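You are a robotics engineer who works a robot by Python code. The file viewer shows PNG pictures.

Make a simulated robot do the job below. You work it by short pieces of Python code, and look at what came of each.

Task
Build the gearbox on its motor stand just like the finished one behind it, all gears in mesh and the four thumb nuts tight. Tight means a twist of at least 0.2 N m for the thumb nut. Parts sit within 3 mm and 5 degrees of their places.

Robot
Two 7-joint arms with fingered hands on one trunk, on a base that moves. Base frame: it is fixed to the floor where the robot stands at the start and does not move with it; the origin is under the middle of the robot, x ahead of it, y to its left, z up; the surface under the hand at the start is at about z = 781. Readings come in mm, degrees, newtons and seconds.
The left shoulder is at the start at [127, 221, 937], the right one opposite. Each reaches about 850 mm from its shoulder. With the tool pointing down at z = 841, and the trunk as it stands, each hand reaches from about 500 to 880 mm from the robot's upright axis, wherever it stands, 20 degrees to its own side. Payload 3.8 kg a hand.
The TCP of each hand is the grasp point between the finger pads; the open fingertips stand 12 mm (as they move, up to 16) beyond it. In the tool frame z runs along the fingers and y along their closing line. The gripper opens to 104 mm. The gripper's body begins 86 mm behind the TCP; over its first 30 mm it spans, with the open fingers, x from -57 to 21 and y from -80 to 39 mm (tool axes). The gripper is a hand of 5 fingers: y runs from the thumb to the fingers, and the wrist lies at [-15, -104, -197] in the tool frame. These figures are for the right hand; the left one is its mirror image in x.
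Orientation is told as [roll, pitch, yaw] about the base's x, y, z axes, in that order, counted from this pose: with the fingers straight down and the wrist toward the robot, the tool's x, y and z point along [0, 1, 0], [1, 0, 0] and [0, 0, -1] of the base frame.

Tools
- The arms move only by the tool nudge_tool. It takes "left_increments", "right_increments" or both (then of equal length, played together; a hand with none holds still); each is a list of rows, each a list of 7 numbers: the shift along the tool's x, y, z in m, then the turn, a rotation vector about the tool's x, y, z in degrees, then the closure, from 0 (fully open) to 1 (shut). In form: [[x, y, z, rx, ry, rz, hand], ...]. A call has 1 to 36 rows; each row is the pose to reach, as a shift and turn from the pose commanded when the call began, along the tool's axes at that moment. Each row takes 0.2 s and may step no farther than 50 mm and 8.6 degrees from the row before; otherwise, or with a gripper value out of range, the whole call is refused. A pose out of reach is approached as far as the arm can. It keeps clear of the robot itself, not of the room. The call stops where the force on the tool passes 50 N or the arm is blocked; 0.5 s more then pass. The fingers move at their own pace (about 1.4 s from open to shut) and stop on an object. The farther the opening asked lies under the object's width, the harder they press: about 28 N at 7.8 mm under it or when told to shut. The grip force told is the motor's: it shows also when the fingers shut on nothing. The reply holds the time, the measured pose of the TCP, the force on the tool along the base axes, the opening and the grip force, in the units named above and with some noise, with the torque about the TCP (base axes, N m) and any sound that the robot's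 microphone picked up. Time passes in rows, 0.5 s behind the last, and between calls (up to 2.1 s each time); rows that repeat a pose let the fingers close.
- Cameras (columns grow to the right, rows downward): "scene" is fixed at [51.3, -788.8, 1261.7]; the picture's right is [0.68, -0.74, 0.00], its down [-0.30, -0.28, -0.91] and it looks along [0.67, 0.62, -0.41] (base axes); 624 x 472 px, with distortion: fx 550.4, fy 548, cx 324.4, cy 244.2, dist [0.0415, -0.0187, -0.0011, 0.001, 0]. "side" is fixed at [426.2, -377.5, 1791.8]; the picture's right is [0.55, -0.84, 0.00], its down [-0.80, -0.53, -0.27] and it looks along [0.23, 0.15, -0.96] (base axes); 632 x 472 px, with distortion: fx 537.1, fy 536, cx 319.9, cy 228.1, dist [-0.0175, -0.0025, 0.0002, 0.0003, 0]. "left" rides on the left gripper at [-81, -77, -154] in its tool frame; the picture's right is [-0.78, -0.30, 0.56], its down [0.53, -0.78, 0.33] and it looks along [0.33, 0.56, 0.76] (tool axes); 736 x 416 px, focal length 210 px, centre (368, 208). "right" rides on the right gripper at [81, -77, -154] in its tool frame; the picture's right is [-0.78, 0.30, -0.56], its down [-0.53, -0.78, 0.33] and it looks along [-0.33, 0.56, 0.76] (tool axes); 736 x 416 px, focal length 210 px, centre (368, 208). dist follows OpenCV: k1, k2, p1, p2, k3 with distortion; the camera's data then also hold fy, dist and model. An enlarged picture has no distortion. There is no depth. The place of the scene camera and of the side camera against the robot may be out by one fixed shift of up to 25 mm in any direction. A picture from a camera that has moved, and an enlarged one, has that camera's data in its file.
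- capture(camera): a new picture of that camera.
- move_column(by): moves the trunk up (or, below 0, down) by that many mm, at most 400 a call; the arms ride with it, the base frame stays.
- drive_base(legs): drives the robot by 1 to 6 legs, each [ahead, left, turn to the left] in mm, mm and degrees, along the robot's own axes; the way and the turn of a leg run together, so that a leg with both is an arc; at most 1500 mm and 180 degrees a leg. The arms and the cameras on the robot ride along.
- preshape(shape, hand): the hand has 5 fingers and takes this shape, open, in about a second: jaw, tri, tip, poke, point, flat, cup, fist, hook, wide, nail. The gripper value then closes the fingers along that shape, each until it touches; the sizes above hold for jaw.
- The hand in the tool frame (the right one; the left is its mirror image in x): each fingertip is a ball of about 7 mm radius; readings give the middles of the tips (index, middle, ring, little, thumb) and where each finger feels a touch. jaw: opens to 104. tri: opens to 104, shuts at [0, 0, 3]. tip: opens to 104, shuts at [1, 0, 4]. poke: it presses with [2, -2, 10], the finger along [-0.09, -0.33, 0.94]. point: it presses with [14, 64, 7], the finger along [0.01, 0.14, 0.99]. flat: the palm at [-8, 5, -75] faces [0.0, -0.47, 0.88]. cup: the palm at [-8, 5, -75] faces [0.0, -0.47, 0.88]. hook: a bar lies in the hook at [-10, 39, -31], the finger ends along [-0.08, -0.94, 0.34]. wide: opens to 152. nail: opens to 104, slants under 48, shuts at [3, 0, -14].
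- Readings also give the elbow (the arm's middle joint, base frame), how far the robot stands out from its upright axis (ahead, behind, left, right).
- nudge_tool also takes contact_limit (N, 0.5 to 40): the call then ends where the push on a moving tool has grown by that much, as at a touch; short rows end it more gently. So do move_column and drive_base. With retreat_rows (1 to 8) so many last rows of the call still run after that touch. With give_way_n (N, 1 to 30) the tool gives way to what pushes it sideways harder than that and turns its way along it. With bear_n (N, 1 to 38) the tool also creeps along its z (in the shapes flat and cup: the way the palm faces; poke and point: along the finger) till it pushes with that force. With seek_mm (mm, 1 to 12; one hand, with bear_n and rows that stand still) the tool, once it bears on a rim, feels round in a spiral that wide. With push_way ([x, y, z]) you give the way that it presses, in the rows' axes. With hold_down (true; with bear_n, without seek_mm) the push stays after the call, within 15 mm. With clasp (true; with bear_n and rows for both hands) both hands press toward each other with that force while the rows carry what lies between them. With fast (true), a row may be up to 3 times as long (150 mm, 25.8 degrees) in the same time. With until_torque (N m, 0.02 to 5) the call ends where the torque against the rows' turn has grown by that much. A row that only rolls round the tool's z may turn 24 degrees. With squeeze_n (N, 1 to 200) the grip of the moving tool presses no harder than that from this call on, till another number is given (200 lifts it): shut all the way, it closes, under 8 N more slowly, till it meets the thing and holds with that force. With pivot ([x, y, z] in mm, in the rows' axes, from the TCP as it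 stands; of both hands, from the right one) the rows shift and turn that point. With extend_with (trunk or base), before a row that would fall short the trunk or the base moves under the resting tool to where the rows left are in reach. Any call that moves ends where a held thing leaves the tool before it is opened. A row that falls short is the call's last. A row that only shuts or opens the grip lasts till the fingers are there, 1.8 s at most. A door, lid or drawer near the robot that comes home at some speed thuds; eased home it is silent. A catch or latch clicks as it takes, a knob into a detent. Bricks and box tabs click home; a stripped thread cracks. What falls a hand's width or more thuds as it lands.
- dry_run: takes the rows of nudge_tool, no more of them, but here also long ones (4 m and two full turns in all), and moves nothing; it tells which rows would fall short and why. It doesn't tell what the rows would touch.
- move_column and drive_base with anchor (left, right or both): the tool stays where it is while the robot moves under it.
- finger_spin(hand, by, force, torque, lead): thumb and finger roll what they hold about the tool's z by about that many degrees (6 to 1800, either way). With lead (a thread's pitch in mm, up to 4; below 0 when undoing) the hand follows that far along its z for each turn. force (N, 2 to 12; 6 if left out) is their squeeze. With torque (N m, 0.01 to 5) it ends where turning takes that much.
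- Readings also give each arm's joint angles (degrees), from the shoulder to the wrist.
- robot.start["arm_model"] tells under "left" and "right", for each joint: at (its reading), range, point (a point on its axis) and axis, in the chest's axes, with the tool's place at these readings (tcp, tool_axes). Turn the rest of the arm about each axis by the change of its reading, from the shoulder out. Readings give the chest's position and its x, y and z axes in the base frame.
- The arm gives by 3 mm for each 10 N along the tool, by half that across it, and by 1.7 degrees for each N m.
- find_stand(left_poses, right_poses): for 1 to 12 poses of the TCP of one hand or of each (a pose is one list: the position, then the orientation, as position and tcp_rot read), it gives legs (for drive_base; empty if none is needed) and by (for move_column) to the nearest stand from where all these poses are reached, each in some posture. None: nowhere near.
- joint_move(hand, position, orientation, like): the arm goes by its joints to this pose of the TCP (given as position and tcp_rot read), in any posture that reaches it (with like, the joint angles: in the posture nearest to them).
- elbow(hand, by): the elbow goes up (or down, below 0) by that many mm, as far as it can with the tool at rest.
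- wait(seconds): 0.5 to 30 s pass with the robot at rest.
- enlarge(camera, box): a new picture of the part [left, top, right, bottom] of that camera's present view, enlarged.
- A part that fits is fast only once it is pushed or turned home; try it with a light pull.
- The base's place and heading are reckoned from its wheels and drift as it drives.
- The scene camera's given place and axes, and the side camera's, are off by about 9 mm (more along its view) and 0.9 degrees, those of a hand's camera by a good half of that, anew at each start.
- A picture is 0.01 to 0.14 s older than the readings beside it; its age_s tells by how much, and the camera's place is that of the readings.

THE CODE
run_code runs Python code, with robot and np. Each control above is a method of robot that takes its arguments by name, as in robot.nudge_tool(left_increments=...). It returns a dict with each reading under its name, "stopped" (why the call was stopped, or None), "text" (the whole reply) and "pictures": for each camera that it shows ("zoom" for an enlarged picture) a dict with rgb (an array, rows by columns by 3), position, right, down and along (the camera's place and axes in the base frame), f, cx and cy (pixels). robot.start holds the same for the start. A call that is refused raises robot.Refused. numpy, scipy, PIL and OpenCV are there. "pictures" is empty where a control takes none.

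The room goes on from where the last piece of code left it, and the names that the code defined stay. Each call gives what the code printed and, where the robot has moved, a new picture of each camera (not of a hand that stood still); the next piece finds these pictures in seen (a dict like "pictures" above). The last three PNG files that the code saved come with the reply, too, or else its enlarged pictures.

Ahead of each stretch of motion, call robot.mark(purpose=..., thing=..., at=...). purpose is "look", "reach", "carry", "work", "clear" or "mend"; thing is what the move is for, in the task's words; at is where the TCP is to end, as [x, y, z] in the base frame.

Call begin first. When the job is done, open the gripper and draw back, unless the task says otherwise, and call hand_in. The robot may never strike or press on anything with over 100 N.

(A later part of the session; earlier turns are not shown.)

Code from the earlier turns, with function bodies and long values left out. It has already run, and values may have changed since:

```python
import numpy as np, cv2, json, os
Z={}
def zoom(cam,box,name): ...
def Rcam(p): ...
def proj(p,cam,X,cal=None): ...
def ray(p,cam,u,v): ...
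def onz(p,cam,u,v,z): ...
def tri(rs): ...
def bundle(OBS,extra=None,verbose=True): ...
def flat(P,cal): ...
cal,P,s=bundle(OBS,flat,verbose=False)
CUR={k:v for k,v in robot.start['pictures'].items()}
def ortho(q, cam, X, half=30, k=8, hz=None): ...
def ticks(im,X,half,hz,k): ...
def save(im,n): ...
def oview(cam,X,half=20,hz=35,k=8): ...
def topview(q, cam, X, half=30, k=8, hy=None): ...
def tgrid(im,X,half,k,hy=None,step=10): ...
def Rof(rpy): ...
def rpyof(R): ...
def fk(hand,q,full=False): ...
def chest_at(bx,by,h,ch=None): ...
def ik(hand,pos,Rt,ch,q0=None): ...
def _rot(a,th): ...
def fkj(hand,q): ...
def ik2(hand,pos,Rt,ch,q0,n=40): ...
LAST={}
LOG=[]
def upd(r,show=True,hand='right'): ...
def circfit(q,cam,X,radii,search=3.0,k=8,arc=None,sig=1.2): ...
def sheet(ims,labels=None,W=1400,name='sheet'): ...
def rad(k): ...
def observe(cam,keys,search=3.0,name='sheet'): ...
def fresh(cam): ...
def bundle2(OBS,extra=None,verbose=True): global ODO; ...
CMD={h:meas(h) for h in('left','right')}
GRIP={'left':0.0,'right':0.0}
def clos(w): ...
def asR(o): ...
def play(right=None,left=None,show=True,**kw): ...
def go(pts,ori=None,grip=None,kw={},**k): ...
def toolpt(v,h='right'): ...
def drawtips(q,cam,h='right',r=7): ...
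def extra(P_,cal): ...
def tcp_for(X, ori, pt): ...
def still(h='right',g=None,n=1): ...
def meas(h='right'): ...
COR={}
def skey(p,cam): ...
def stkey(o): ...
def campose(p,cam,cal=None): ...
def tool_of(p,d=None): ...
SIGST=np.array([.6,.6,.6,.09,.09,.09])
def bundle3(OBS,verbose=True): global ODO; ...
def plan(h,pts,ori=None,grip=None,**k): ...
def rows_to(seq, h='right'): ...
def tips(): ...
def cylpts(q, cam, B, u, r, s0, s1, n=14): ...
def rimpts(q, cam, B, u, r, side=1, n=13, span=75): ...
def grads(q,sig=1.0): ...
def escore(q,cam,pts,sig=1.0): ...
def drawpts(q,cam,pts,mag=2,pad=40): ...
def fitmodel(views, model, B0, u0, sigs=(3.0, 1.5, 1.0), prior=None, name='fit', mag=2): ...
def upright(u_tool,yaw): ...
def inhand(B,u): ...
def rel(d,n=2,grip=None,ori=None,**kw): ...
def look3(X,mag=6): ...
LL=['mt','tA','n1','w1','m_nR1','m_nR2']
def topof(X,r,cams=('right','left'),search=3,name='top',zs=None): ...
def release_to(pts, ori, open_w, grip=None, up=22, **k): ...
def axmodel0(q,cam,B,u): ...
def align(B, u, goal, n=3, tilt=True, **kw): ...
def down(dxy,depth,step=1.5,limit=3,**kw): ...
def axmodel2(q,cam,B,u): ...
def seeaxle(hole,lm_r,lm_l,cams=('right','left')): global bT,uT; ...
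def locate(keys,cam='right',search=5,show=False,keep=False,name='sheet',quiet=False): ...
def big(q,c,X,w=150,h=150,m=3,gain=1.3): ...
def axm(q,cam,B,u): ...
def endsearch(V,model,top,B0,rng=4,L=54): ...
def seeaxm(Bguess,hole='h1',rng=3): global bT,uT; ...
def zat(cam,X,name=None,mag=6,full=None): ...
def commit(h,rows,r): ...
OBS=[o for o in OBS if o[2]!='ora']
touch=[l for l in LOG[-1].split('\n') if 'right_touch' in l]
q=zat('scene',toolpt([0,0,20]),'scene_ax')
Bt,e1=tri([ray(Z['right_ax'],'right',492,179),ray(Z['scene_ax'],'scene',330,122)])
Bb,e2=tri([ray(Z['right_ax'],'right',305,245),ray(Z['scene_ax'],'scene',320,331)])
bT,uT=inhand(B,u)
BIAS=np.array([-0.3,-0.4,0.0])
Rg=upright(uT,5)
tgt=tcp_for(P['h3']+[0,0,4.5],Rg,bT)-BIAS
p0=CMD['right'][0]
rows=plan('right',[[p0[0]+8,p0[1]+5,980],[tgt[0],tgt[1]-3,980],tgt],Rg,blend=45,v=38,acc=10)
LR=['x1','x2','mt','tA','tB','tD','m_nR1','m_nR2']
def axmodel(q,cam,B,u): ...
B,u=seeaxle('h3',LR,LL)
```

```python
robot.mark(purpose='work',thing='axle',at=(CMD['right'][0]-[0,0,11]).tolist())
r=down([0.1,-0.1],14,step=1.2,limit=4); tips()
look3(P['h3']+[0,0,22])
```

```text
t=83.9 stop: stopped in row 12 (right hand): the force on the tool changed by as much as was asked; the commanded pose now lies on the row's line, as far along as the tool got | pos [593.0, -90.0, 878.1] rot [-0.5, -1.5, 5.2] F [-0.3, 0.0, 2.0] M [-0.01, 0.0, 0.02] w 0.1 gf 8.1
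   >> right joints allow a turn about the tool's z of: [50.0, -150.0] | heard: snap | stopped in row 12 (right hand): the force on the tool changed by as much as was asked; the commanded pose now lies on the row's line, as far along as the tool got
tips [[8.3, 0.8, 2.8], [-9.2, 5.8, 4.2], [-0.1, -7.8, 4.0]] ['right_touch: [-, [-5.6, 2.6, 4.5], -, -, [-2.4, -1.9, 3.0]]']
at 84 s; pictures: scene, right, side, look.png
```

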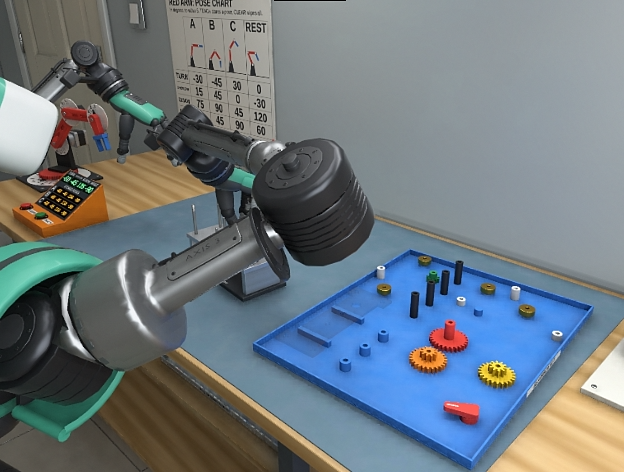

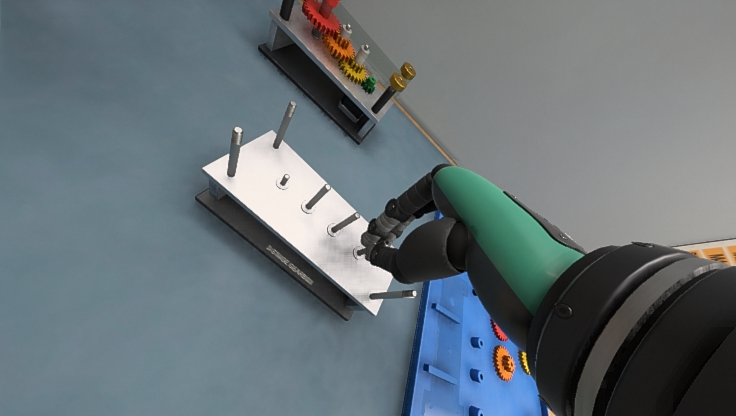

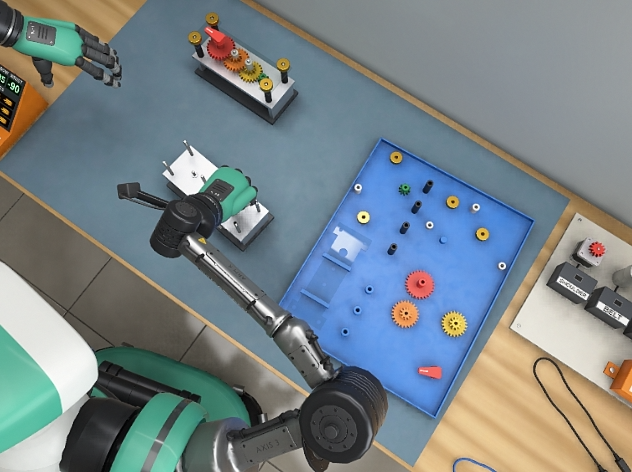

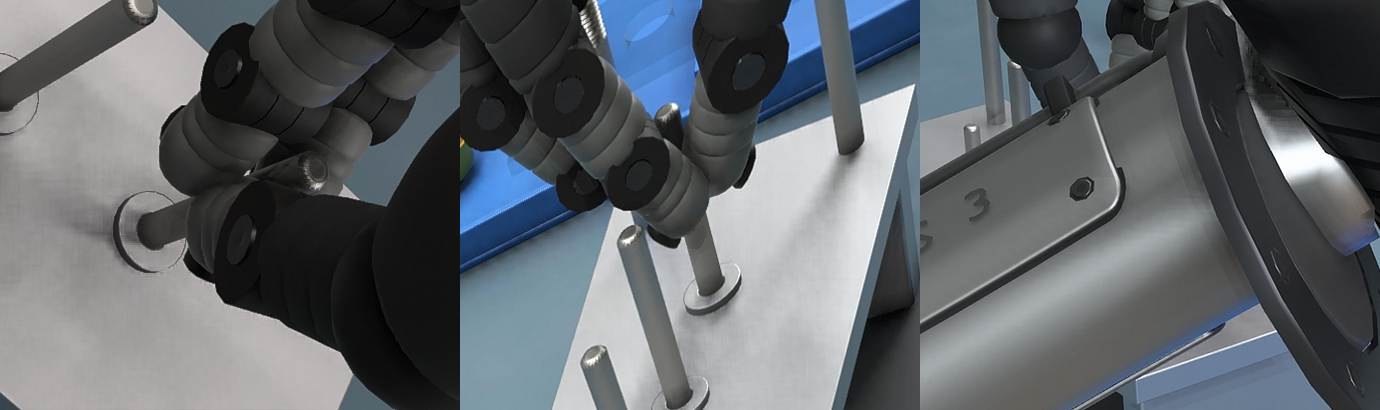

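```python
def pull(dz=2.5):
    p0=CMD['right'][0]; g=GRIP['right']
    r=play(right=rows_to([(p0+[0,0,z],None,g) for z in (dz/2,dz,dz,dz)])); tips(); return r['right_mean force'][2]
fz=pull(2.6)
def reach(thing,X,yaw,pt,open_w,first_open=None,via_z=945,over=55,ex=[]):
    # let go (if asked), rise, travel and come down round the next part
    tgt=tcp_for(X,yaw,pt)-BIAS; p0=CMD['right'][0]
    if first_open is not None:
        robot.mark(purpose='clear',thing=HELD[0],at=[p0[0],p0[1],via_z]); play(right=still(g=clos(first_open)))
    z1=max(via_z,p0[2]+30); mid=[p0[0]+(tgt[0]-p0[0])*.55,p0[1]+(tgt[1]-p0[1])*.55,z1-5]
    rows=plan('right',[[p0[0],p0[1],z1],mid,[tgt[0],tgt[1],tgt[2]+over],tgt],yaw,clos(open_w),blend=34,v=46,acc=11,ospan=(0.1,0.8),gspan=(.15,.6))
    d=robot.dry_run(right_increments=rows)['text']
    if not d.startswith('every'): print(d); return None
    robot.mark(purpose='reach',thing=thing,at=tgt.tolist()); HELD[0]=thing
    r=play(right=rows); tips(); print('elbow',r['right_elbow']); return r
HELD=['axle']; BIAS=np.array([-0.6,-0.5,-0.4]); PC=np.array([-0.3,1.5,3.5])
print(P['g'])
if fz<-1:
    r=reach('green pinion',[*P['g'][:2],800.7],5,PC,28,first_open=24)
    locate(['n1','n2','w1','g','p4','p2','p3','red'],show=True)
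    pt,Rt=meas(); print('in tool',Rt.T@(P['g']-pt))
    save(zat('right',P['g'])['rgb'],'t1')
    locate(['x2','x1']+LL,cam='left',search=3,quiet=True); fresh('side')
    X,e=topof(np.array([*P['h3'][:2],890.3]),[1.9],cams=('left','side'),search=1.5); print('x3',X,e); P['x3']=X
```

```text
t=84.7 stop: None | pos [592.2, -90.2, 879.3] rot [-0.5, -1.5, 5.2] F [-0.7, -0.9, -1.4] M [-0.01, 0.02, -0.05] w 0.1 gf 7.9
   >> right joints allow a turn about the tool's z of: [50.0, -150.0]
tips [[8.3, 0.8, 2.8], [-9.2, 5.8, 4.2], [-0.1, -7.8, 4.0]] ['right_mean force: [-0.89, -0.29, -1.77]', 'right_touch: [-, [-6.6, 2.8, 3.5], -, -, [-2.4, -3.1, 3.5]]']
[ 817.67 -330.43  804.05]
t=86.4 stop: None | pos [592.7, -89.3, 880.2] rot [-0.5, -1.5, 5.2] F [-0.6, -0.8, 0.0] M [-0.03, 0.0, -0.03] w 22.5 gf 0.0
   >> right joints allow a turn about the tool's z of: [50.0, -150.0]
t=89.5 stop: None | pos [815.7, -330.5, 799.0] rot [-0.1, -0.1, 4.8] F [-0.8, 0.0, 0.3] M [0.0, -0.05, 0.03] w 26.1 gf 0.1
   >> right joints allow a turn about the tool's z of: [90.0, -60.0]
tips [[8.0, 21.9, 4.0], [-9.1, 20.7, 4.4], [-0.6, -20.8, 3.0]] ['right_touch: [-, -, [-32.5, 23.9, -27.9], -, -]']
elbow [406.7, -477.8, 993.2]
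right corr [-1.25  0.39  0.09 -0.    0.1   0.05] n 5 dropped ['p2'] rms 0.21 | true [ 816.15 -330.53  799.6 ] [-0.12 -0.1   4.82] minus cmd [-0.6  -0.76 -5.  ]
in tool [-0.04  1.53 -4.45]
x3 [593.32 -93.06 890.2 ] [0.01, 0.01]
at 90 s; pictures: scene, right, side, sheet.png, t1.png, top.png
```

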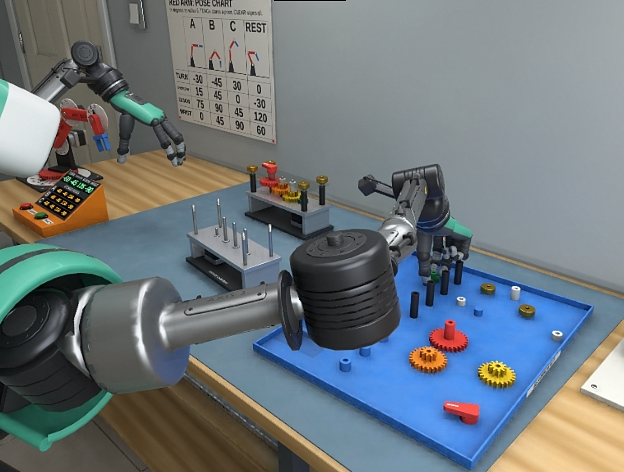

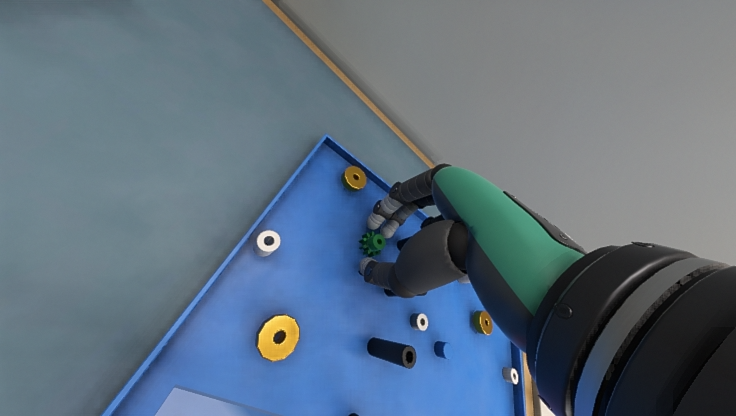

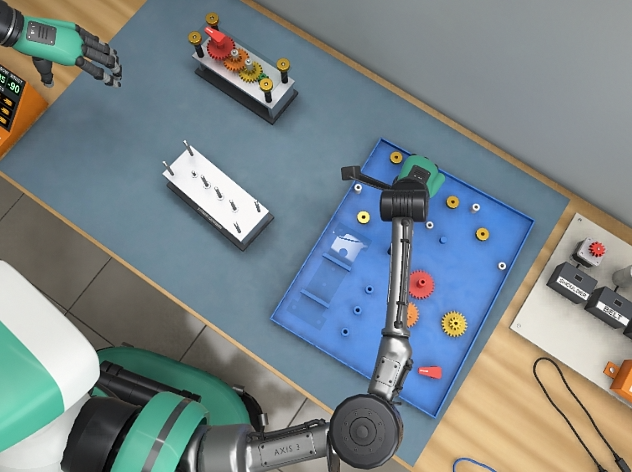

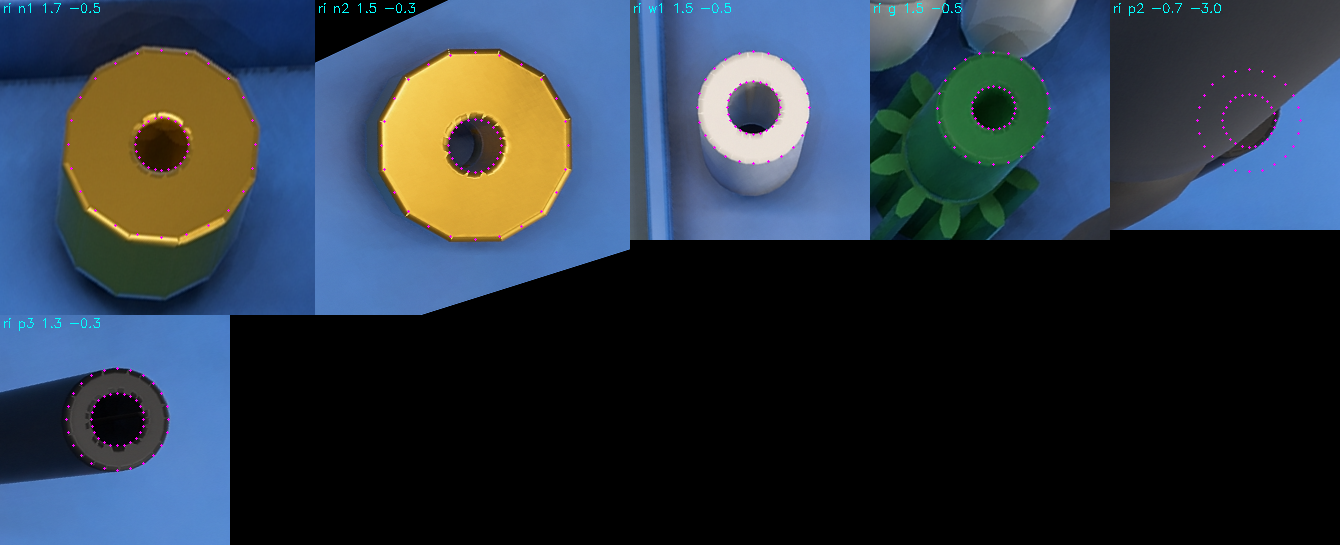

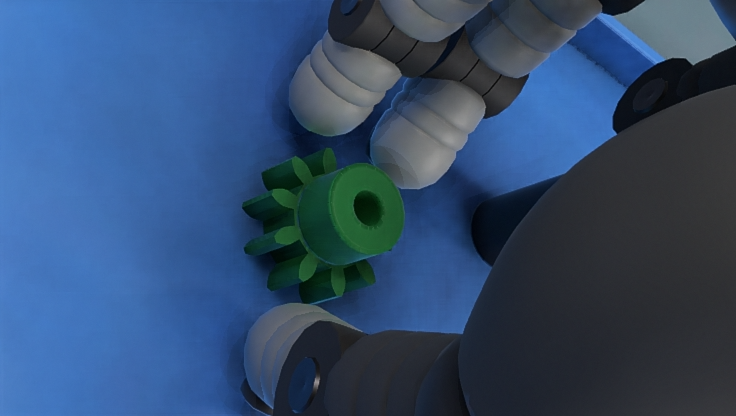

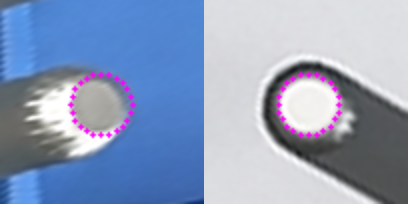

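```python
print([l for l in LOG[-1].split('\n') if l.startswith(('chest','trunk','right_joint'))])
r=rel([0,0,4.0],2); tips(); print([l for l in LOG[-1].split('\n') if l.startswith(('chest','trunk','right_joint'))])
locate(['n1','n2','w1','g','p3'])
pt,Rt=meas(); print('in tool',Rt.T@(P['g']-pt))
fresh('scene'); fresh('side'); save(zat('scene',P['p1']-[0,0,10],mag=5)['rgb'],'t1')
o4,i4,l4=observe('scene',['p1','p2'],4); sheet(i4,l4)
```

```text
['right_joint angles: [-37.2, 117.9, 61.6, 78.6, 86.8, -55.3, 27.5]', 'trunk travel left (down, up): [-49.0, 408.0]', 'chest position: [116.2, -68.4, 949.3]', 'chest axes: [[0.8801, 0.2187, -0.4214], [-0.2412, 0.9705, 0.0], [0.409, 0.1016, 0.9069]]']
t=90.3 stop: None | pos [814.7, -330.5, 803.8] rot [-0.1, -0.1, 4.8] F [-0.9, 1.0, -0.4] M [-0.02, -0.01, 0.02] w 26.1 gf 0.1
   >> right joints allow a turn about the tool's z of: [90.0, -60.0]
tips [[8.0, 21.9, 4.0], [-9.1, 20.7, 4.4], [-0.6, -20.8, 3.0]] []
['right_joint angles: [-37.0, 118.1, 61.7, 78.2, 87.1, -55.8, 27.2]', 'trunk travel left (down, up): [-49.0, 408.0]', 'chest position: [116.2, -68.4, 949.2]', 'chest axes: [[0.8801, 0.2187, -0.4214], [-0.2412, 0.9705, 0.0], [0.409, 0.1016, 0.9069]]']
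right corr [ 0.71 -0.39 -0.65  0.    0.04  0.05] n 5 dropped [] rms 0.34 | true [ 816.64 -330.55  802.89] [-0.1  -0.15  4.82] minus cmd [-0.11 -0.78 -5.71]
in tool [ 0.02  1.04 -1.16]
at 90 s; pictures: scene, right, side, t1.png, sheet.png
```

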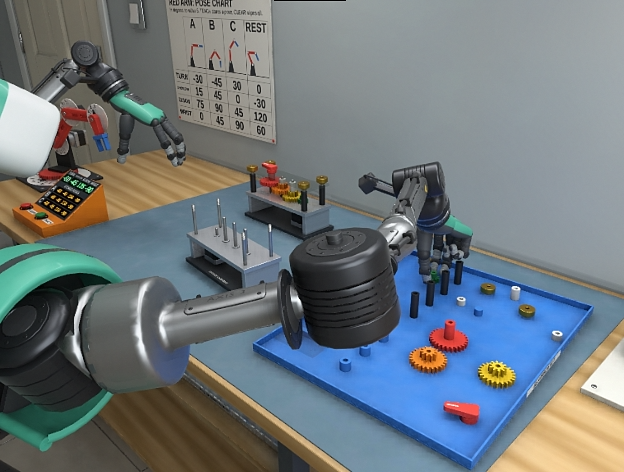

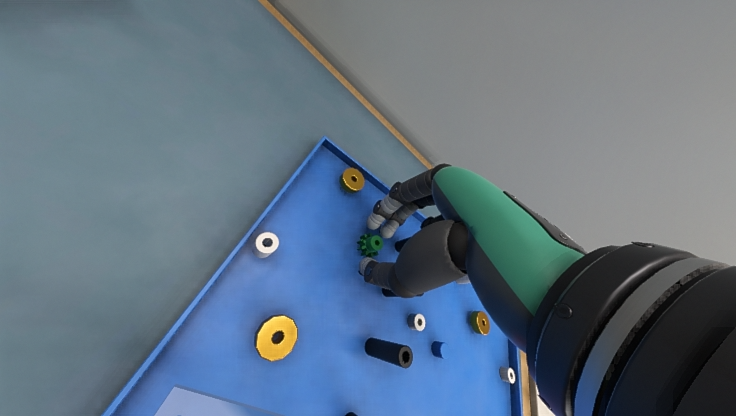

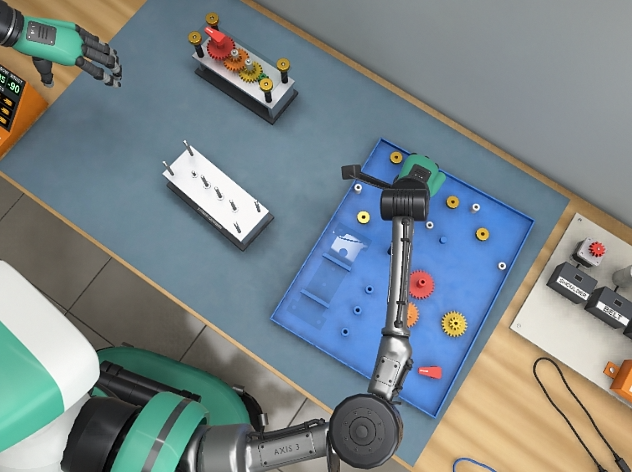

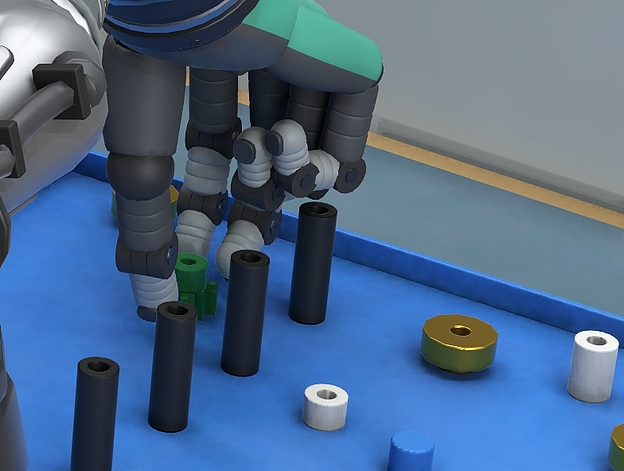

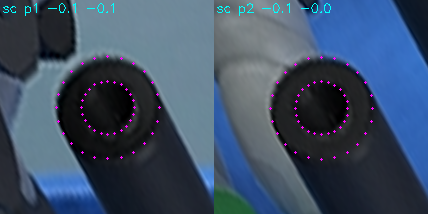

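```python
import re
def cmdprobe(d,h='right'):
    t=robot.dry_run(**{h+'_increments':[[*map(float,d),0,0,0,GRIP[h]]]})['text']
    m=re.search(h+r' fingertips at the last pose.*?: (\[\[.*?\]\])',t); return np.array(json.loads(m.group(1))),t
F,t=cmdprobe([0,0,0]); print(t)
T=np.array(LAST['right_fingertips']); Rc=CMD['right'][1]
print((F-T@Rc.T).mean(0),CMD['right'][0])
for d in ([.2,0,0],[0,-.2,0],[0,0,-.2]):
    F2,t=cmdprobe(d); print(t[:60].replace('\n',' '),(F2-F).mean(0),Rc@np.array(d)*1000)
```

```text
every row is in reach
right fingertips at the last pose, as now bent (base frame): [[836.0, -320.0, 799.0], [837.0, -337.0, 799.0], [811.0, -355.0, 858.0], [811.0, -367.0, 865.0], [795.0, -331.0, 800.0]]
[ 815.35 -329.42  803.16] [ 816.75 -329.77  808.6 ]
every row is in reach right fingertips at the last pose, as  [-17.6 199.    0. ] [-17.43 199.24   0.  ]
every row is in reach right fingertips at the last pose, as  [-199.   -17.6    0. ] [-199.24  -17.43   -0.  ]
every row is in reach right fingertips at the last pose, as  [  0.   0. 200.] [  0.   0. 200.]
at 90 s; pictures: scene, side
```

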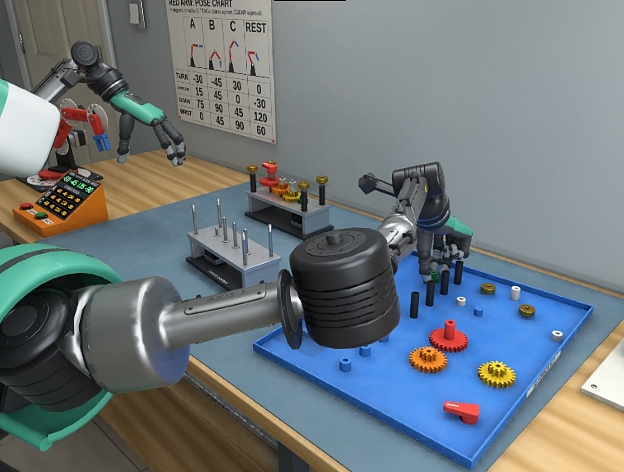

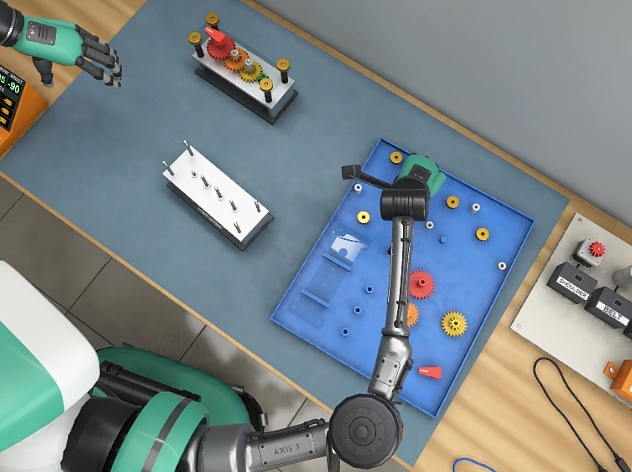

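```python
def sync(h='right',show=True):
    Rc=CMD[h][1]; T=np.array(LAST[h+'_fingertips']); acc=[]
    for d in ([0,0,0],[.00033,.00033,-.00033],[-.00033,-.00033,-.00067]):
        F,t=cmdprobe(d,h); acc.append((F-T@Rc.T).mean(0)-Rc@np.array(d)*1000)
    p=np.mean(acc,0)
    if show: print('   sync',p,'moved',p-CMD[h][0])
    CMD[h]=(p,Rc)
_commit=commit
def commit(h,rows,r):
    if r['stopped']:
        fresh(h); _commit(h,rows,r); sync(h)
    else: _commit(h,rows,r)
sync()
r=rel([0,0,1.3],1); r=play(right=still(g=1.0),squeeze_n=10); tips()
robot.mark(purpose='carry',thing='green pinion',at=(CMD['right'][0]+[0,0,45]).tolist())
locate(['n1','n2','w1','p3']); save(zat('right',P['g'])['rgb'],'t1')
```

```text
sync [ 815.42 -329.49  803.49] moved [-1.33  0.28 -5.11]
t=91.1 stop: None | pos [816.8, -329.3, 803.8] rot [-0.1, -0.1, 4.8] F [-0.9, -0.1, -1.1] M [-0.06, -0.03, -0.03] w 26.1 gf 0.0
   >> right joints allow a turn about the tool's z of: [90.0, -60.0]
t=92.5 stop: None | pos [816.3, -329.3, 804.3] rot [-0.1, -0.1, 4.8] F [0.4, 0.7, 1.9] M [0.01, -0.01, -0.01] w 4.5 gf 10.6
   >> right joints allow a turn about the tool's z of: [90.0, -60.0]
tips [[9.2, 7.3, 3.6], [-9.1, 9.0, 4.2], [0.3, -13.1, 2.6]] ['right_mean force: [-0.04, 0.21, 0.61]', 'right_touch: [[5.4, 5.1, 4.6], [-6.8, 5.6, 7.7], -, -, [0.5, -8.6, 4.0]]']
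right corr [-0.57 -0.5  -0.47 -0.02  0.06  0.01] n 4 dropped [] rms 0.30 | true [ 816.31 -330.16  804.84] [-0.1  -0.13  4.83] minus cmd [ 0.89 -0.67  0.05]
at 92 s; pictures: scene, right, side, t1.png
```

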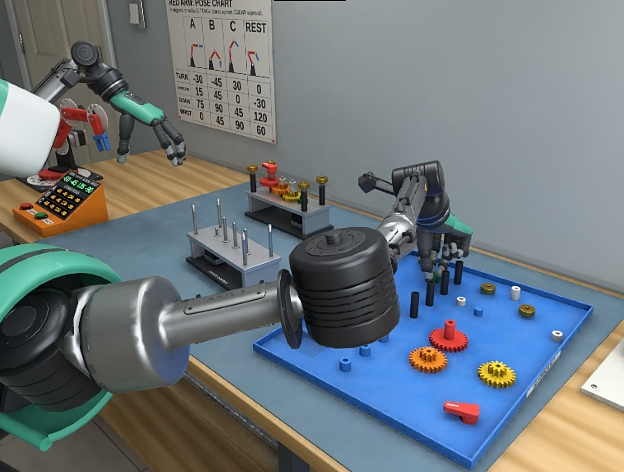

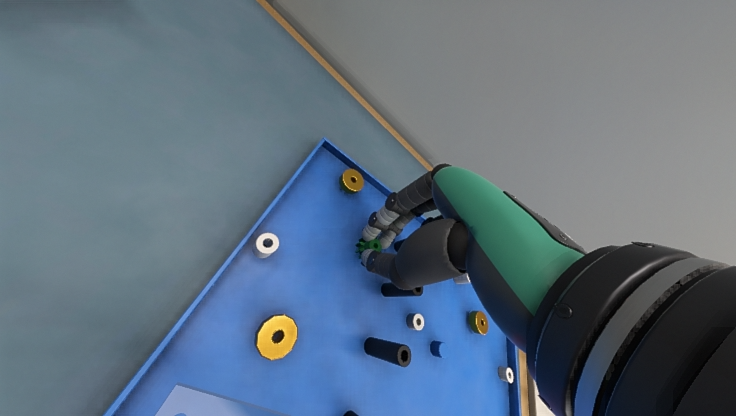

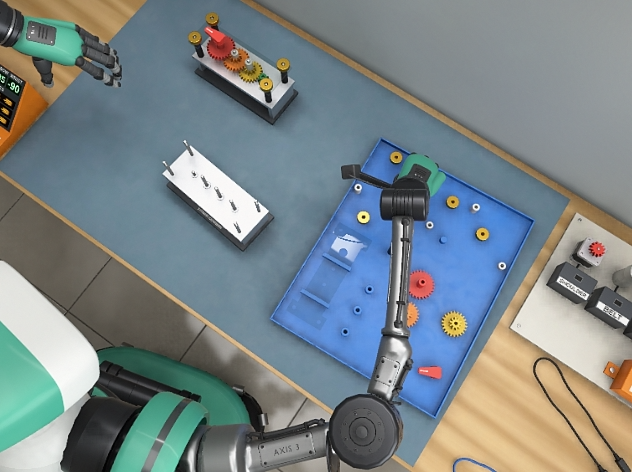

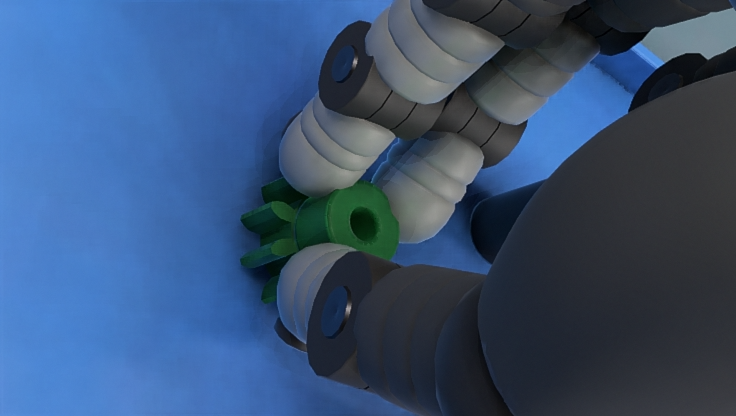

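```python
BIAS=np.array([0.5,-0.8,-0.3])
bT=np.array([-0.3,-1.0,19.1]); uT=np.array([0,0,-1.])
def carry(thing,X,Rg,pt,via_z=960,over=None,lift=None,v=44):
    tgt=tcp_for(X,Rg,pt)-BIAS; p0=CMD['right'][0]
    lift=lift or via_z; mid=[p0[0]+(tgt[0]-p0[0])*.45,p0[1]+(tgt[1]-p0[1])*.45,via_z]
    rows=plan('right',[[p0[0],p0[1],lift],mid,[tgt[0],tgt[1],via_z],tgt],Rg,blend=34,v=v,acc=10,ospan=(0.15,0.85))
    d=robot.dry_run(right_increments=rows)['text']
    if not d.startswith('every'): print(d); return None
    robot.mark(purpose='carry',thing=thing,at=tgt.tolist())
    r=play(right=rows); tips(); return r
r=carry('green pinion',P['mt']+[0,0,4],3,bT,via_z=950,lift=885)
LR=['x1','x2','x3','tA','tB','tC','tD','m_nR1','m_nR2']; LL=['x2','x3','tA','n1','w1','m_nR1','m_nR2']
locate(LR); locate(LL,cam='left',search=3)
look3(P['mt']+[0,0,10])
```

```text
right hand would fall short: row 13, 14, 15, 16, 17 (row 13: joint 2 at its end (1 is at the shoulder); short by 11.0 mm and 0.0 degrees; another posture of the arm reaches the last pose; with extend_with the robot looks for a place from which the rows are in reach)
right fingertips at the last pose, as now bent (base frame): [[614.0, 19.0, 878.0], [617.0, 1.0, 878.0], [602.0, -16.0, 939.0], [601.0, -27.0, 946.0], [594.0, 10.0, 879.0]]
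code54:23: RuntimeWarning: Mean of empty slice.
  msg='%s corr %s n %d dropped %s rms %.2f'%(cam,d,w.sum(),[x[2] for x,wi in zip(o,w) if not wi],np.sqrt((e[w>0]**2).mean()))
numpy/_core/_methods.py:144: RuntimeWarning: invalid value encountered in scalar divide
  ret = ret.dtype.type(ret / rcount)
right corr [0. 0. 0. 0. 0. 0.] n 0 dropped [] rms nan | true [ 817.03 -329.62  805.38] [-0.09 -0.19  4.82] minus cmd [ 1.61 -0.13  0.59]
left corr [-0.17 -0.65 -0.74  0.03 -0.08 -0.06] n 7 dropped [] rms 0.39
at 92 s; pictures: scene, side, look.png
```

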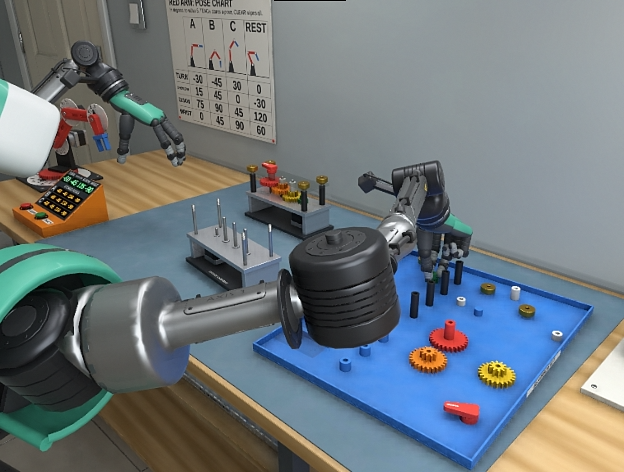

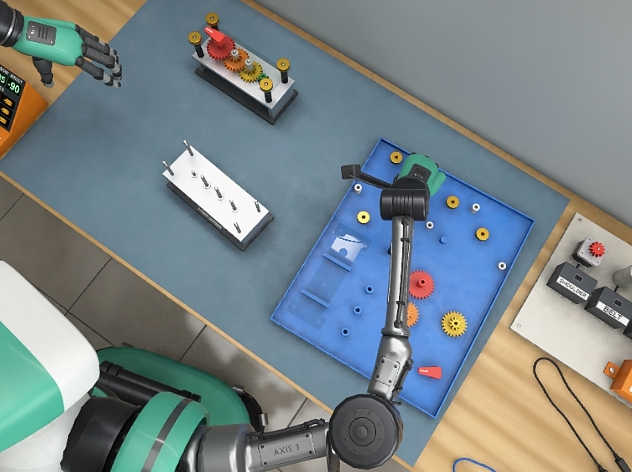

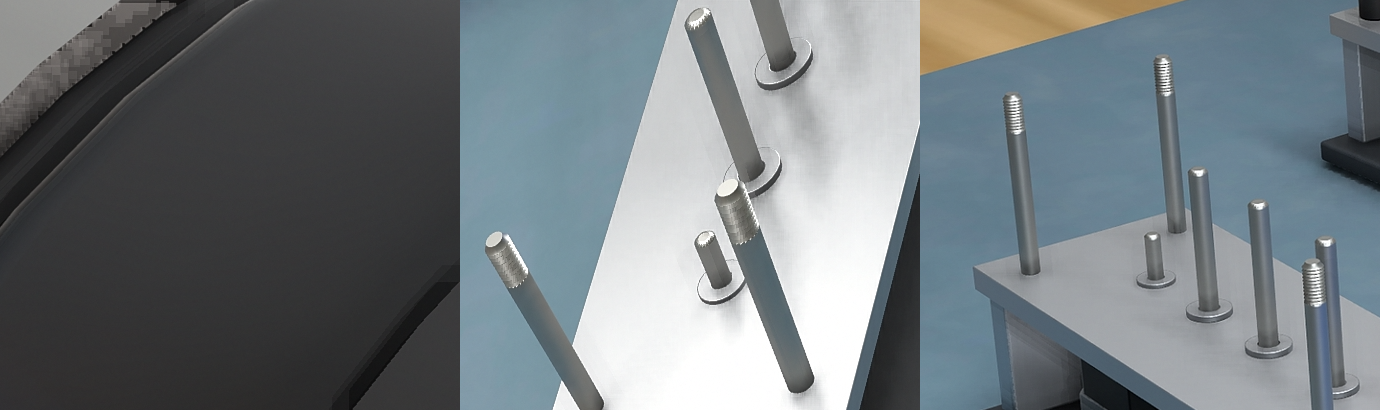

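```python
for i,t in enumerate(LOG):
    a=re.search(r'right_position: (.*)',t).group(1); b=re.search(r'right_joint angles: (.*)',t).group(1); c=re.search(r'right_elbow: (.*)',t).group(1)
    if i in(0,8,9,13,14,15,16,21,30,36,37,38,39,40,41,42,43,44,45): print(i,a,b,c)
ch=(np.array(LAST['chest position']),np.array(LAST['chest axes']).T)
for nm,pos,yaw in [('mt',[606,9,882],3),('mt hi',[606,9,950],3),('A',[636,37,920],15),('B',[585,43,920],15),('h1',[602,-23,915],5),('g',[816,-330,805],5),('w3',[858,-464,803],0),('yel',[643,-541,803],5)]:
    o=[]
    for q0 in ([-20,130,50,90,87,-80,0],[120,50,-60,80,90,-80,0]):
        q,e,mg,el=ik2('right',pos,Rof([0,0,yaw]),ch,q0); o.append('%s e%.1f m%.0f el%s'%(np.round(q).astype(int),e,mg,np.round(el).astype(int)))
    print(nm,*o,sep='  ')
```

```text
0 [616.3, -380.2, 862.1] [72.2, 110.3, -34.9, 116.8, 103.1, -60.0, 9.5] [222.2, -558.0, 1011.6]
8 [599.3, -23.1, 897.2] [-24.3, 146.4, 72.6, 110.4, 84.7, -81.3, 76.6] [429.5, -362.5, 1098.9]
9 [597.8, -22.4, 891.6] [-24.5, 146.4, 72.2, 111.0, 84.2, -80.9, 77.3] [432.5, -359.8, 1098.5]
13 [564.1, -376.6, 832.8] [-19.2, 67.2, 71.1, 129.2, 84.1, -83.7, 12.3] [218.2, -561.2, 866.0]
14 [564.0, -376.3, 862.9] [-16.7, 70.6, 73.5, 126.9, 87.0, -87.3, 13.3] [231.6, -558.7, 880.5]
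15 [597.1, -54.6, 893.3] [-24.4, 135.7, 72.9, 117.0, 84.0, -77.7, 76.3] [417.1, -409.5, 1081.5]
16 [597.2, -55.2, 891.7] [-23.4, 136.6, 72.0, 118.6, 81.2, -78.7, 77.7] [420.9, -406.2, 1083.1]
21 [601.0, -21.1, 879.7] [-25.0, 144.7, 71.0, 111.2, 85.5, -78.4, 83.5] [430.4, -367.8, 1095.6]
30 [585.8, -26.4, 874.6] [-25.7, 144.6, 72.2, 113.3, 86.0, -81.1, 84.2] [433.1, -369.3, 1092.1]
36 [582.4, -32.5, 901.5] [-22.4, 142.0, 73.5, 114.4, 87.5, -81.5, 83.3] [423.1, -381.6, 1096.2]
37 [518.9, -377.7, 831.3] [-15.6, 58.6, 74.7, 135.2, 88.5, -90.2, 5.7] [192.3, -548.0, 828.3]
38 [519.1, -377.5, 831.7] [-15.6, 58.6, 74.7, 135.2, 88.5, -90.2, 5.8] [192.3, -548.0, 828.3]
39 [519.5, -376.7, 860.3] [-13.3, 62.9, 77.3, 132.9, 91.7, -93.6, 7.8] [210.4, -552.1, 846.6]
40 [593.7, -91.5, 892.3] [-22.4, 130.4, 72.1, 121.0, 83.3, -81.7, 78.6] [407.1, -433.2, 1071.5]
41 [593.5, -89.7, 889.2] [-22.7, 130.6, 71.8, 121.3, 82.9, -81.4, 79.1] [409.1, -434.8, 1070.2]
42 [593.0, -90.0, 878.1] [-23.2, 130.5, 70.7, 122.2, 81.7, -80.5, 80.2] [409.4, -434.6, 1067.3]
43 [592.2, -90.2, 879.3] [-23.0, 130.6, 70.8, 122.0, 82.0, -80.6, 80.0] [406.4, -433.2, 1069.9]
44 [592.7, -89.3, 880.2] [-23.0, 130.6, 70.8, 121.9, 82.0, -80.6, 80.0] [406.4, -433.2, 1069.9]
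45 [815.7, -330.5, 799.0] [-37.2, 117.9, 61.6, 78.6, 86.8, -55.3, 27.5] [406.7, -477.8, 993.2]
mt  [-34 147  81 106  81 -86  85] e22.1 m0 el[ 456 -350 1064]  [142  31 -95 105  78 -89  85] e0.0 m26 el[ 465 -337 1052]
mt hi  [-27 147  82  99  88 -89  79] e40.0 m0 el[ 438 -354 1090]  [146  29 -90  98  83 -94  78] e0.0 m21 el[ 456 -329 1073]
A  [-36 147  85  94  83 -82  67] e52.4 m0 el[ 458 -349 1059]  [139  27 -89  94  79 -86  66] e0.0 m29 el[ 471 -319 1046]
B  [-33 147  86 103  85 -84  74] e47.1 m0 el[ 452 -351 1070]  [142  28 -88 102  81 -88  74] e0.0 m27 el[ 466 -321 1056]
h1  [-29 144  80 108  85 -86  79] e0.0 m3 el[ 440 -369 1079]  [143  37 -91 108  80 -92  79] e0.0 m23 el[ 455 -368 1052]
g  [-33 119  56  78  90 -54  27] e0.0 m28 el[ 407 -474 1005]  [108  63 -69  78  69 -70  23] e0.0 m45 el[ 417 -476  925]
w3  [-37 124  49  48 112 -51   1] e0.0 m23 el[ 425 -455 1001]  [111  58 -66  48  74 -66   2] e0.0 m46 el[ 432 -459  932]
yel  [ -5  69  59  99  75 -81  -1] e0.0 m34 el[ 245 -554  855]  [101 108 -69  99  95 -60   0] e0.0 m39 el[ 214 -566  959]
at 92 s; pictures: none, as the robot has not moved
```

```python
def simjm(pa,ya,pb,yb,qa0,qb0):
    qa=ik2('right',pa,asR(ya),ch,qa0,n=8)[0]; qb=ik2('right',pb,asR(yb),ch,qb0)[0]; print(np.round(qa),np.round(qb))
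    for t in np.linspace(0,1,11):
        p,R,J,Q=fkj('right',qa+(qb-qa)*t); print('  ',np.round(ch[0]+ch[1]@p),np.round(rpyof(ch[1]@R)),'elbow',np.round(ch[0]+ch[1]@Q[3]),'wrist',np.round(ch[0]+ch[1]@Q[5]))
    return qb
qB=simjm([816,-330,900],5,[606,9,960],3,LAST['right_joint angles'],[146,29,-90,98,83,-94,78])
qB2=simjm([700,-330,940],5,[606,9,960],3,LAST['right_joint angles'],[146,29,-90,98,83,-94,78])
qB3=simjm([680,-370,930],5,[680,-370,930],5,LAST['right_joint angles'],[120,80,-80,98,83,-74,20])
```

```text
[-30. 123.  66.  71.  92. -66.  21.] [147.  28. -89.  97.  83. -95.  77.]
   [ 816. -330.  900.] [-0. -0.  5.] elbow [ 410. -461. 1026.] wrist [ 713. -354. 1097.]
   [ 783. -439.  924.] [  3.  -1. -10.] elbow [ 362. -502. 1029.] wrist [ 673. -447. 1119.]
   [ 743. -509.  908.] [ 10.   3. -21.] elbow [ 322. -533. 1005.] wrist [ 636. -521. 1104.]
   [ 717. -525.  866.] [ 19.   9. -27.] elbow [ 302. -549.  963.] wrist [ 616. -561. 1063.]
   [ 714. -485.  823.] [ 27.  17. -26.] elbow [ 308. -548.  917.] wrist [ 623. -554. 1016.]
   [ 724. -399.  805.] [ 34.  23. -20.] elbow [ 338. -531.  882.] wrist [ 648. -502.  989.]
   [ 730. -288.  819.] [ 37.  25. -11.] elbow [ 382. -499.  871.] wrist [ 674. -411.  997.]
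   [ 715. -174.  857.] [36. 24. -2.] elbow [ 429. -458.  889.] wrist [ 676. -300. 1038.]
   [679. -80. 901.] [27. 19.  4.] elbow [ 463. -412.  935.] wrist [ 643. -187. 1094.]
   [637. -17. 935.] [15. 12.  5.] elbow [ 474. -368. 1002.] wrist [ 578.  -87. 1139.]
   [606.   9. 960.] [ 0. -0.  3.] elbow [ 454. -327. 1077.] wrist [ 502.  -11. 1157.]
[-16. 106.  67.  99.  87. -81.  32.] [147.  28. -89.  97.  83. -95.  77.]
   [ 700. -330.  940.] [-0. -0.  5.] elbow [ 346. -521. 1006.] wrist [ 597. -354. 1137.]
   [ 688. -391.  930.] [ 7.  2. -6.] elbow [ 315. -541.  983.] wrist [ 585. -418. 1127.]
   [ 678. -418.  903.] [ 15.   6. -13.] elbow [ 300. -551.  948.] wrist [ 579. -463. 1099.]
   [ 678. -406.  873.] [ 24.  11. -15.] elbow [ 305. -549.  909.] wrist [ 586. -477. 1065.]
   [ 685. -357.  854.] [ 31.  16. -12.] elbow [ 328. -534.  877.] wrist [ 605. -456. 1038.]
   [ 691. -282.  853.] [36. 19. -6.] elbow [ 365. -509.  861.] wrist [ 628. -404. 1031.]
   [ 687. -196.  871.] [37. 20.  0.] elbow [ 408. -475.  867.] wrist [ 641. -326. 1047.]
   [ 668. -113.  898.] [33. 19.  6.] elbow [ 446. -437.  897.] wrist [ 633. -237. 1080.]
   [640. -46. 923.] [24. 16.  8.] elbow [ 470. -397.  946.] wrist [ 601. -148. 1118.]
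   [616.  -4. 941.] [13. 10.  7.] elbow [ 474. -360. 1009.] wrist [ 552.  -70. 1146.]
   [606.   9. 960.] [ 0. -0.  3.] elbow [ 454. -327. 1077.] wrist [ 502.  -11. 1157.]
[-14.  98.  67. 102.  85. -83.  27.] [135.  83. -79. 102.  82. -87.  27.]
   [ 680. -370.  930.] [-0. -0.  5.] elbow [ 322. -539.  978.] wrist [ 577. -394. 1127.]
   [ 675. -391.  931.] [ 0. -0.  2.] elbow [ 311. -544.  976.] wrist [ 571. -411. 1128.]
   [ 671. -407.  929.] [ 1. -0.  0.] elbow [ 303. -548.  971.] wrist [ 566. -426. 1126.]
   [ 668. -418.  924.] [ 2.  0. -1.] elbow [ 298. -551.  964.] wrist [ 564. -437. 1121.]
   [ 667. -421.  918.] [ 3.  1. -1.] elbow [ 296. -552.  956.] wrist [ 563. -444. 1116.]
   [ 667. -418.  913.] [ 4.  1. -1.] elbow [ 299. -552.  948.] wrist [ 565. -446. 1111.]
   [ 669. -411.  910.] [ 5.  1. -0.] elbow [ 304. -550.  943.] wrist [ 568. -442. 1108.]
   [ 673. -400.  910.] [5. 1. 1.] elbow [ 312. -547.  942.] wrist [ 572. -433. 1108.]
   [ 676. -388.  914.] [4. 1. 3.] elbow [ 320. -544.  944.] wrist [ 576. -421. 1111.]
   [ 678. -377.  920.] [2. 0. 4.] elbow [ 327. -540.  951.] wrist [ 578. -407. 1118.]
   [ 680. -370.  930.] [0. 0. 5.] elbow [ 332. -537.  961.] wrist [ 577. -394. 1127.]
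at 92 s; pictures: none, as the robot has not moved
```

```python
def chest_moved(dx,dy,dh):
    c=np.array([28.1,-92.1,0])-[4,-0.9,0]; Rz=_rot([0,0,1],np.radians(dh)); return (c+[dx,dy,0]+Rz@(ch[0]-c),Rz@ch[1])
T=[([606,9,865],3),([606,9,950],3),([636,37,950],15),([585,43,950],15),([585,43,900],25),([563,-125,930],10),([593,-93,960],0),([858,-464,803],0),([858,-464,870],0),([787,-563,795],0),([864,-283,800],5),([864,-283,870],5),([548,-555,800],10),([610,-456,803],10),([593,-303,803],93),([593,-303,930],93),([598,-45,940],-7)]
res=[]
for dx in [-30,0,30]:
  for dy in [0,30,60,90]:
    for dh in [-5,0,5,10,15]:
        c2=chest_moved(dx,dy,dh); ms=[]
        for pos,yaw in T:
            q,e,mg,el=ik2('right',pos,Rof([0,0,yaw]),c2,[-25,115,65,100,87,-80,40],22); ms.append(mg if e<1 else -e)
        res.append((min(ms),dx,dy,dh,np.round(ms).astype(int).tolist()))
res.sort(reverse=True)
for r in res[:8]: print(np.round(r[0],1),r[1:])
print([r for r in res if r[1:4]==(0,0,0)])
```

```text
8.1 (30, 90, 0, [16, 12, 10, 11, 16, 11, 21, 28, 25, 34, 27, 25, 29, 32, 21, 8, 18])
7.9 (0, 60, 5, [17, 13, 11, 12, 17, 13, 24, 28, 23, 35, 28, 26, 29, 32, 21, 8, 19])
7.8 (0, 0, 10, [13, 9, 8, 8, 14, 13, 24, 35, 38, 49, 33, 31, 29, 28, 23, 10, 15])
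7.6 (30, 0, 10, [13, 9, 9, 8, 14, 8, 20, 41, 44, 44, 35, 37, 28, 23, 23, 9, 15])
7.5 (-30, 0, 10, [13, 9, 7, 8, 13, 18, 25, 30, 27, 42, 26, 24, 30, 32, 25, 11, 15])
6.3 (30, 30, 5, [11, 8, 7, 6, 12, 10, 21, 35, 38, 46, 33, 31, 29, 27, 23, 10, 14])
6.3 (30, 60, 5, [17, 13, 12, 12, 18, 8, 19, 34, 36, 45, 34, 33, 29, 31, 20, 6, 19])
6.1 (0, 30, 5, [11, 8, 6, 6, 12, 14, 24, 31, 28, 39, 26, 24, 30, 32, 25, 12, 14])
[(np.float64(-63.41149046217846), 0, 0, 0, [-20, -40, -63, -56, -18, 20, 12, 24, 20, 34, 14, 12, 31, 28, 34, 20, 1])]
at 92 s; pictures: none, as the robot has not moved
```

```python
robot.mark(purpose='carry',thing='green pinion',at=[606,9,882])
p0=CMD['right'][0]
r=go([[p0[0],p0[1],870],[770,-300,950]],-2,blend=35,v=40,acc=10); tips()
touch=[l for l in LOG[-1].split('\n') if 'right_touch' in l]
if touch and touch[0].count('[')>=3:
    r=upd(robot.drive_base(legs=[[0,15,11]],anchor='left')); LOG.append(r['text']); print(r['text'])
```

```text
t=94.5 stop: None | pos [770.7, -300.5, 949.6] rot [0.3, 0.0, -1.8] F [-0.2, -0.1, -0.4] M [-0.01, 0.0, -0.01] w 4.0 gf 10.1
   >> right joints allow a turn about the tool's z of: [70.0, -80.0]
tips [[8.9, 5.9, 4.2], [-7.7, 8.8, 4.0], [1.2, -12.2, 2.5]] ['right_touch: [[4.6, 4.1, 3.9], [-5.7, 5.9, 5.5], -, -, [-0.6, -7.7, 4.1]]']
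t=97.3 stop: None | pos [792.3, -138.6, 949.6] rot [0.2, 0.1, 9.3] F [-0.3, 0.0, 0.2] M [-0.02, 0.0, 0.01] w 3.9 gf 9.9
clock: 97.3
left_position: [618.0, 240.6, 940.1]
left_tcp_rot: [-0.3, 0.0, -54.3]
left_force: [-0.6, -0.4, 0.1]
left_moment: [-0.01, 0.0, -0.02]
left_gripper_width: 103.6
left_gripper_force: 0.2
left_shape: jaw
left_fingertips: [[-6.1, 58.1, 2.8], [10.5, 58.8, 4.0], [28.9, 60.0, -1.1], [43.1, 56.5, -19.5], [0.5, -58.6, 2.5]]
left_joint angles: [117.9, 13.0, -50.5, 50.6, 91.3, -95.1, -39.0]
left_elbow: [285.2, 337.8, 970.9]
right_position: [792.3, -138.6, 949.6]
right_tcp_rot: [0.2, 0.1, 9.3]
right_force: [-0.3, 0.0, 0.2]
right_moment: [-0.02, 0.0, 0.01]
right_gripper_width: 3.9
right_gripper_force: 9.9
right_shape: tri
right_fingertips: [[8.9, 5.9, 4.2], [-9.6, 9.2, 4.1], [-25.4, -5.0, -64.8], [-37.1, -6.2, -71.2], [1.8, -11.3, 3.7]]
right_touch: [[5.2, 4.4, 4.4], [-6.8, 6.1, 4.8], -, -, [0.4, -6.8, 4.3]]
right_joint angles: [-25.4, 121.2, 69.6, 81.1, 86.1, -77.2, 36.3]
right_elbow: [457.0, -377.7, 1038.9]
trunk travel left (down, up): [-50.0, 406.0]
robot x, y, heading: [21.9, -76.9, 25.0]
stands out: [742.0, 360.0, 343.0, 525.0]
chest position: [104.0, -38.3, 952.7]
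chest axes: [[0.8235, 0.3862, -0.4156], [-0.4246, 0.9054, 0.0001], [0.3763, 0.1763, 0.9096]]
at 97 s; pictures: scene, right, side
```

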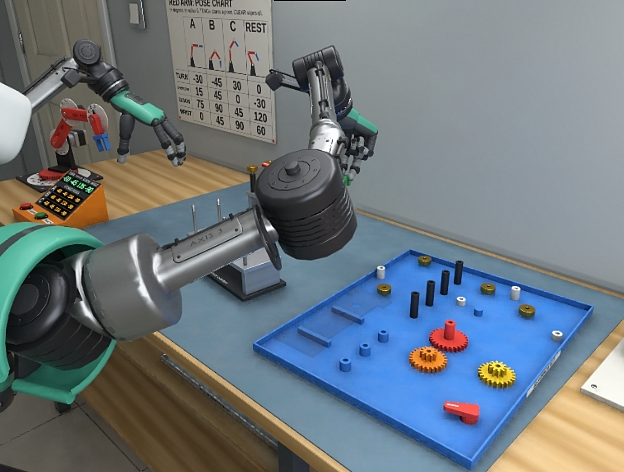

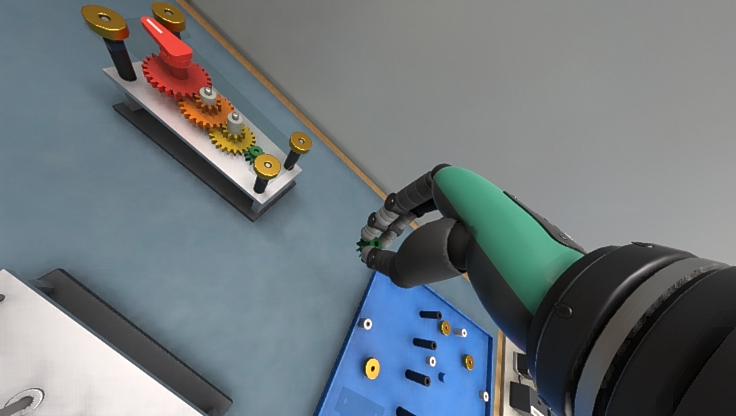

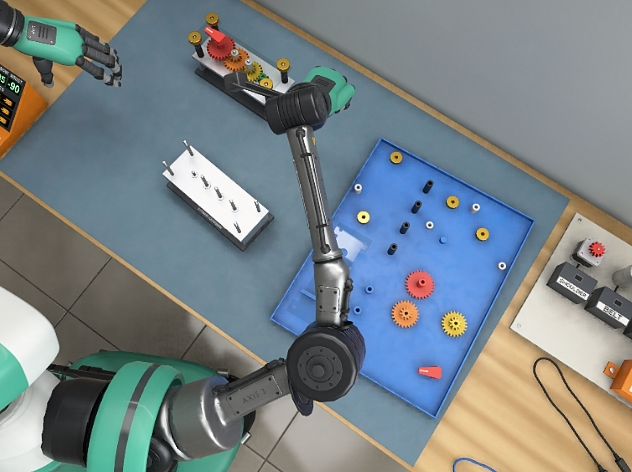

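```python
W2=np.zeros(3); WC=np.array([650.,-150,0])   # world = turn about WC and shift of the reckoned frame
def Rw(): return _rot([0,0,1],np.radians(W2[2]))
def toW(p): return WC+Rw()@(np.array(p,float)-WC)+[W2[0],W2[1],0]
_S=SIGST.copy(); SIGST[:]=[5,5,.6,.09,.09,.5]
ds=[]
for cam,keys in (('right',['m_nR1','m_nR2','n2','n3','n4','w1','w2','w3','w4','p2','p3']),('left',['x1','x2','x3','mt','tA','n1','n2','w1','m_nR1','m_nR2'])):
    locate(keys,cam=cam,search=7,show=True,name='s_'+cam); d=COR[skey(CUR[cam],cam)]; C=np.array(CUR[cam]['position'])
    # as a motion of the frame about WC
    sh=d[:2]-np.radians(d[5])*np.array([-(C[1]-WC[1]),C[0]-WC[0]]); ds.append([*sh,d[5]]); print(cam,d,'->',ds[-1])
SIGST[:]=_S
print(np.array(ds))
```

```text
right corr [-0.65 -2.28 -0.61  0.05  0.06 -0.21] n 11 dropped [] rms 0.27 | true [ 792.56 -141.33  949.49] [0.4  0.1  9.15] minus cmd [ 22.56 158.67  -0.51]
right [-0.65 -2.28 -0.61  0.05  0.06 -0.21] -> [np.float64(-0.9308060674911152), np.float64(-2.086848573313996), np.float64(-0.20546758580513874)]
left corr [ 1.06 -2.25 -0.7   0.   -0.03 -0.22] n 10 dropped [] rms 0.31
left [ 1.06 -2.25 -0.7   0.   -0.03 -0.22] -> [np.float64(-0.5349957986998881), np.float64(-2.8016688956629685), np.float64(-0.22450437285474223)]
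[[-0.93 -2.09 -0.21]
 [-0.53 -2.8  -0.22]]
at 97 s; pictures: s_right.png, s_left.png
```

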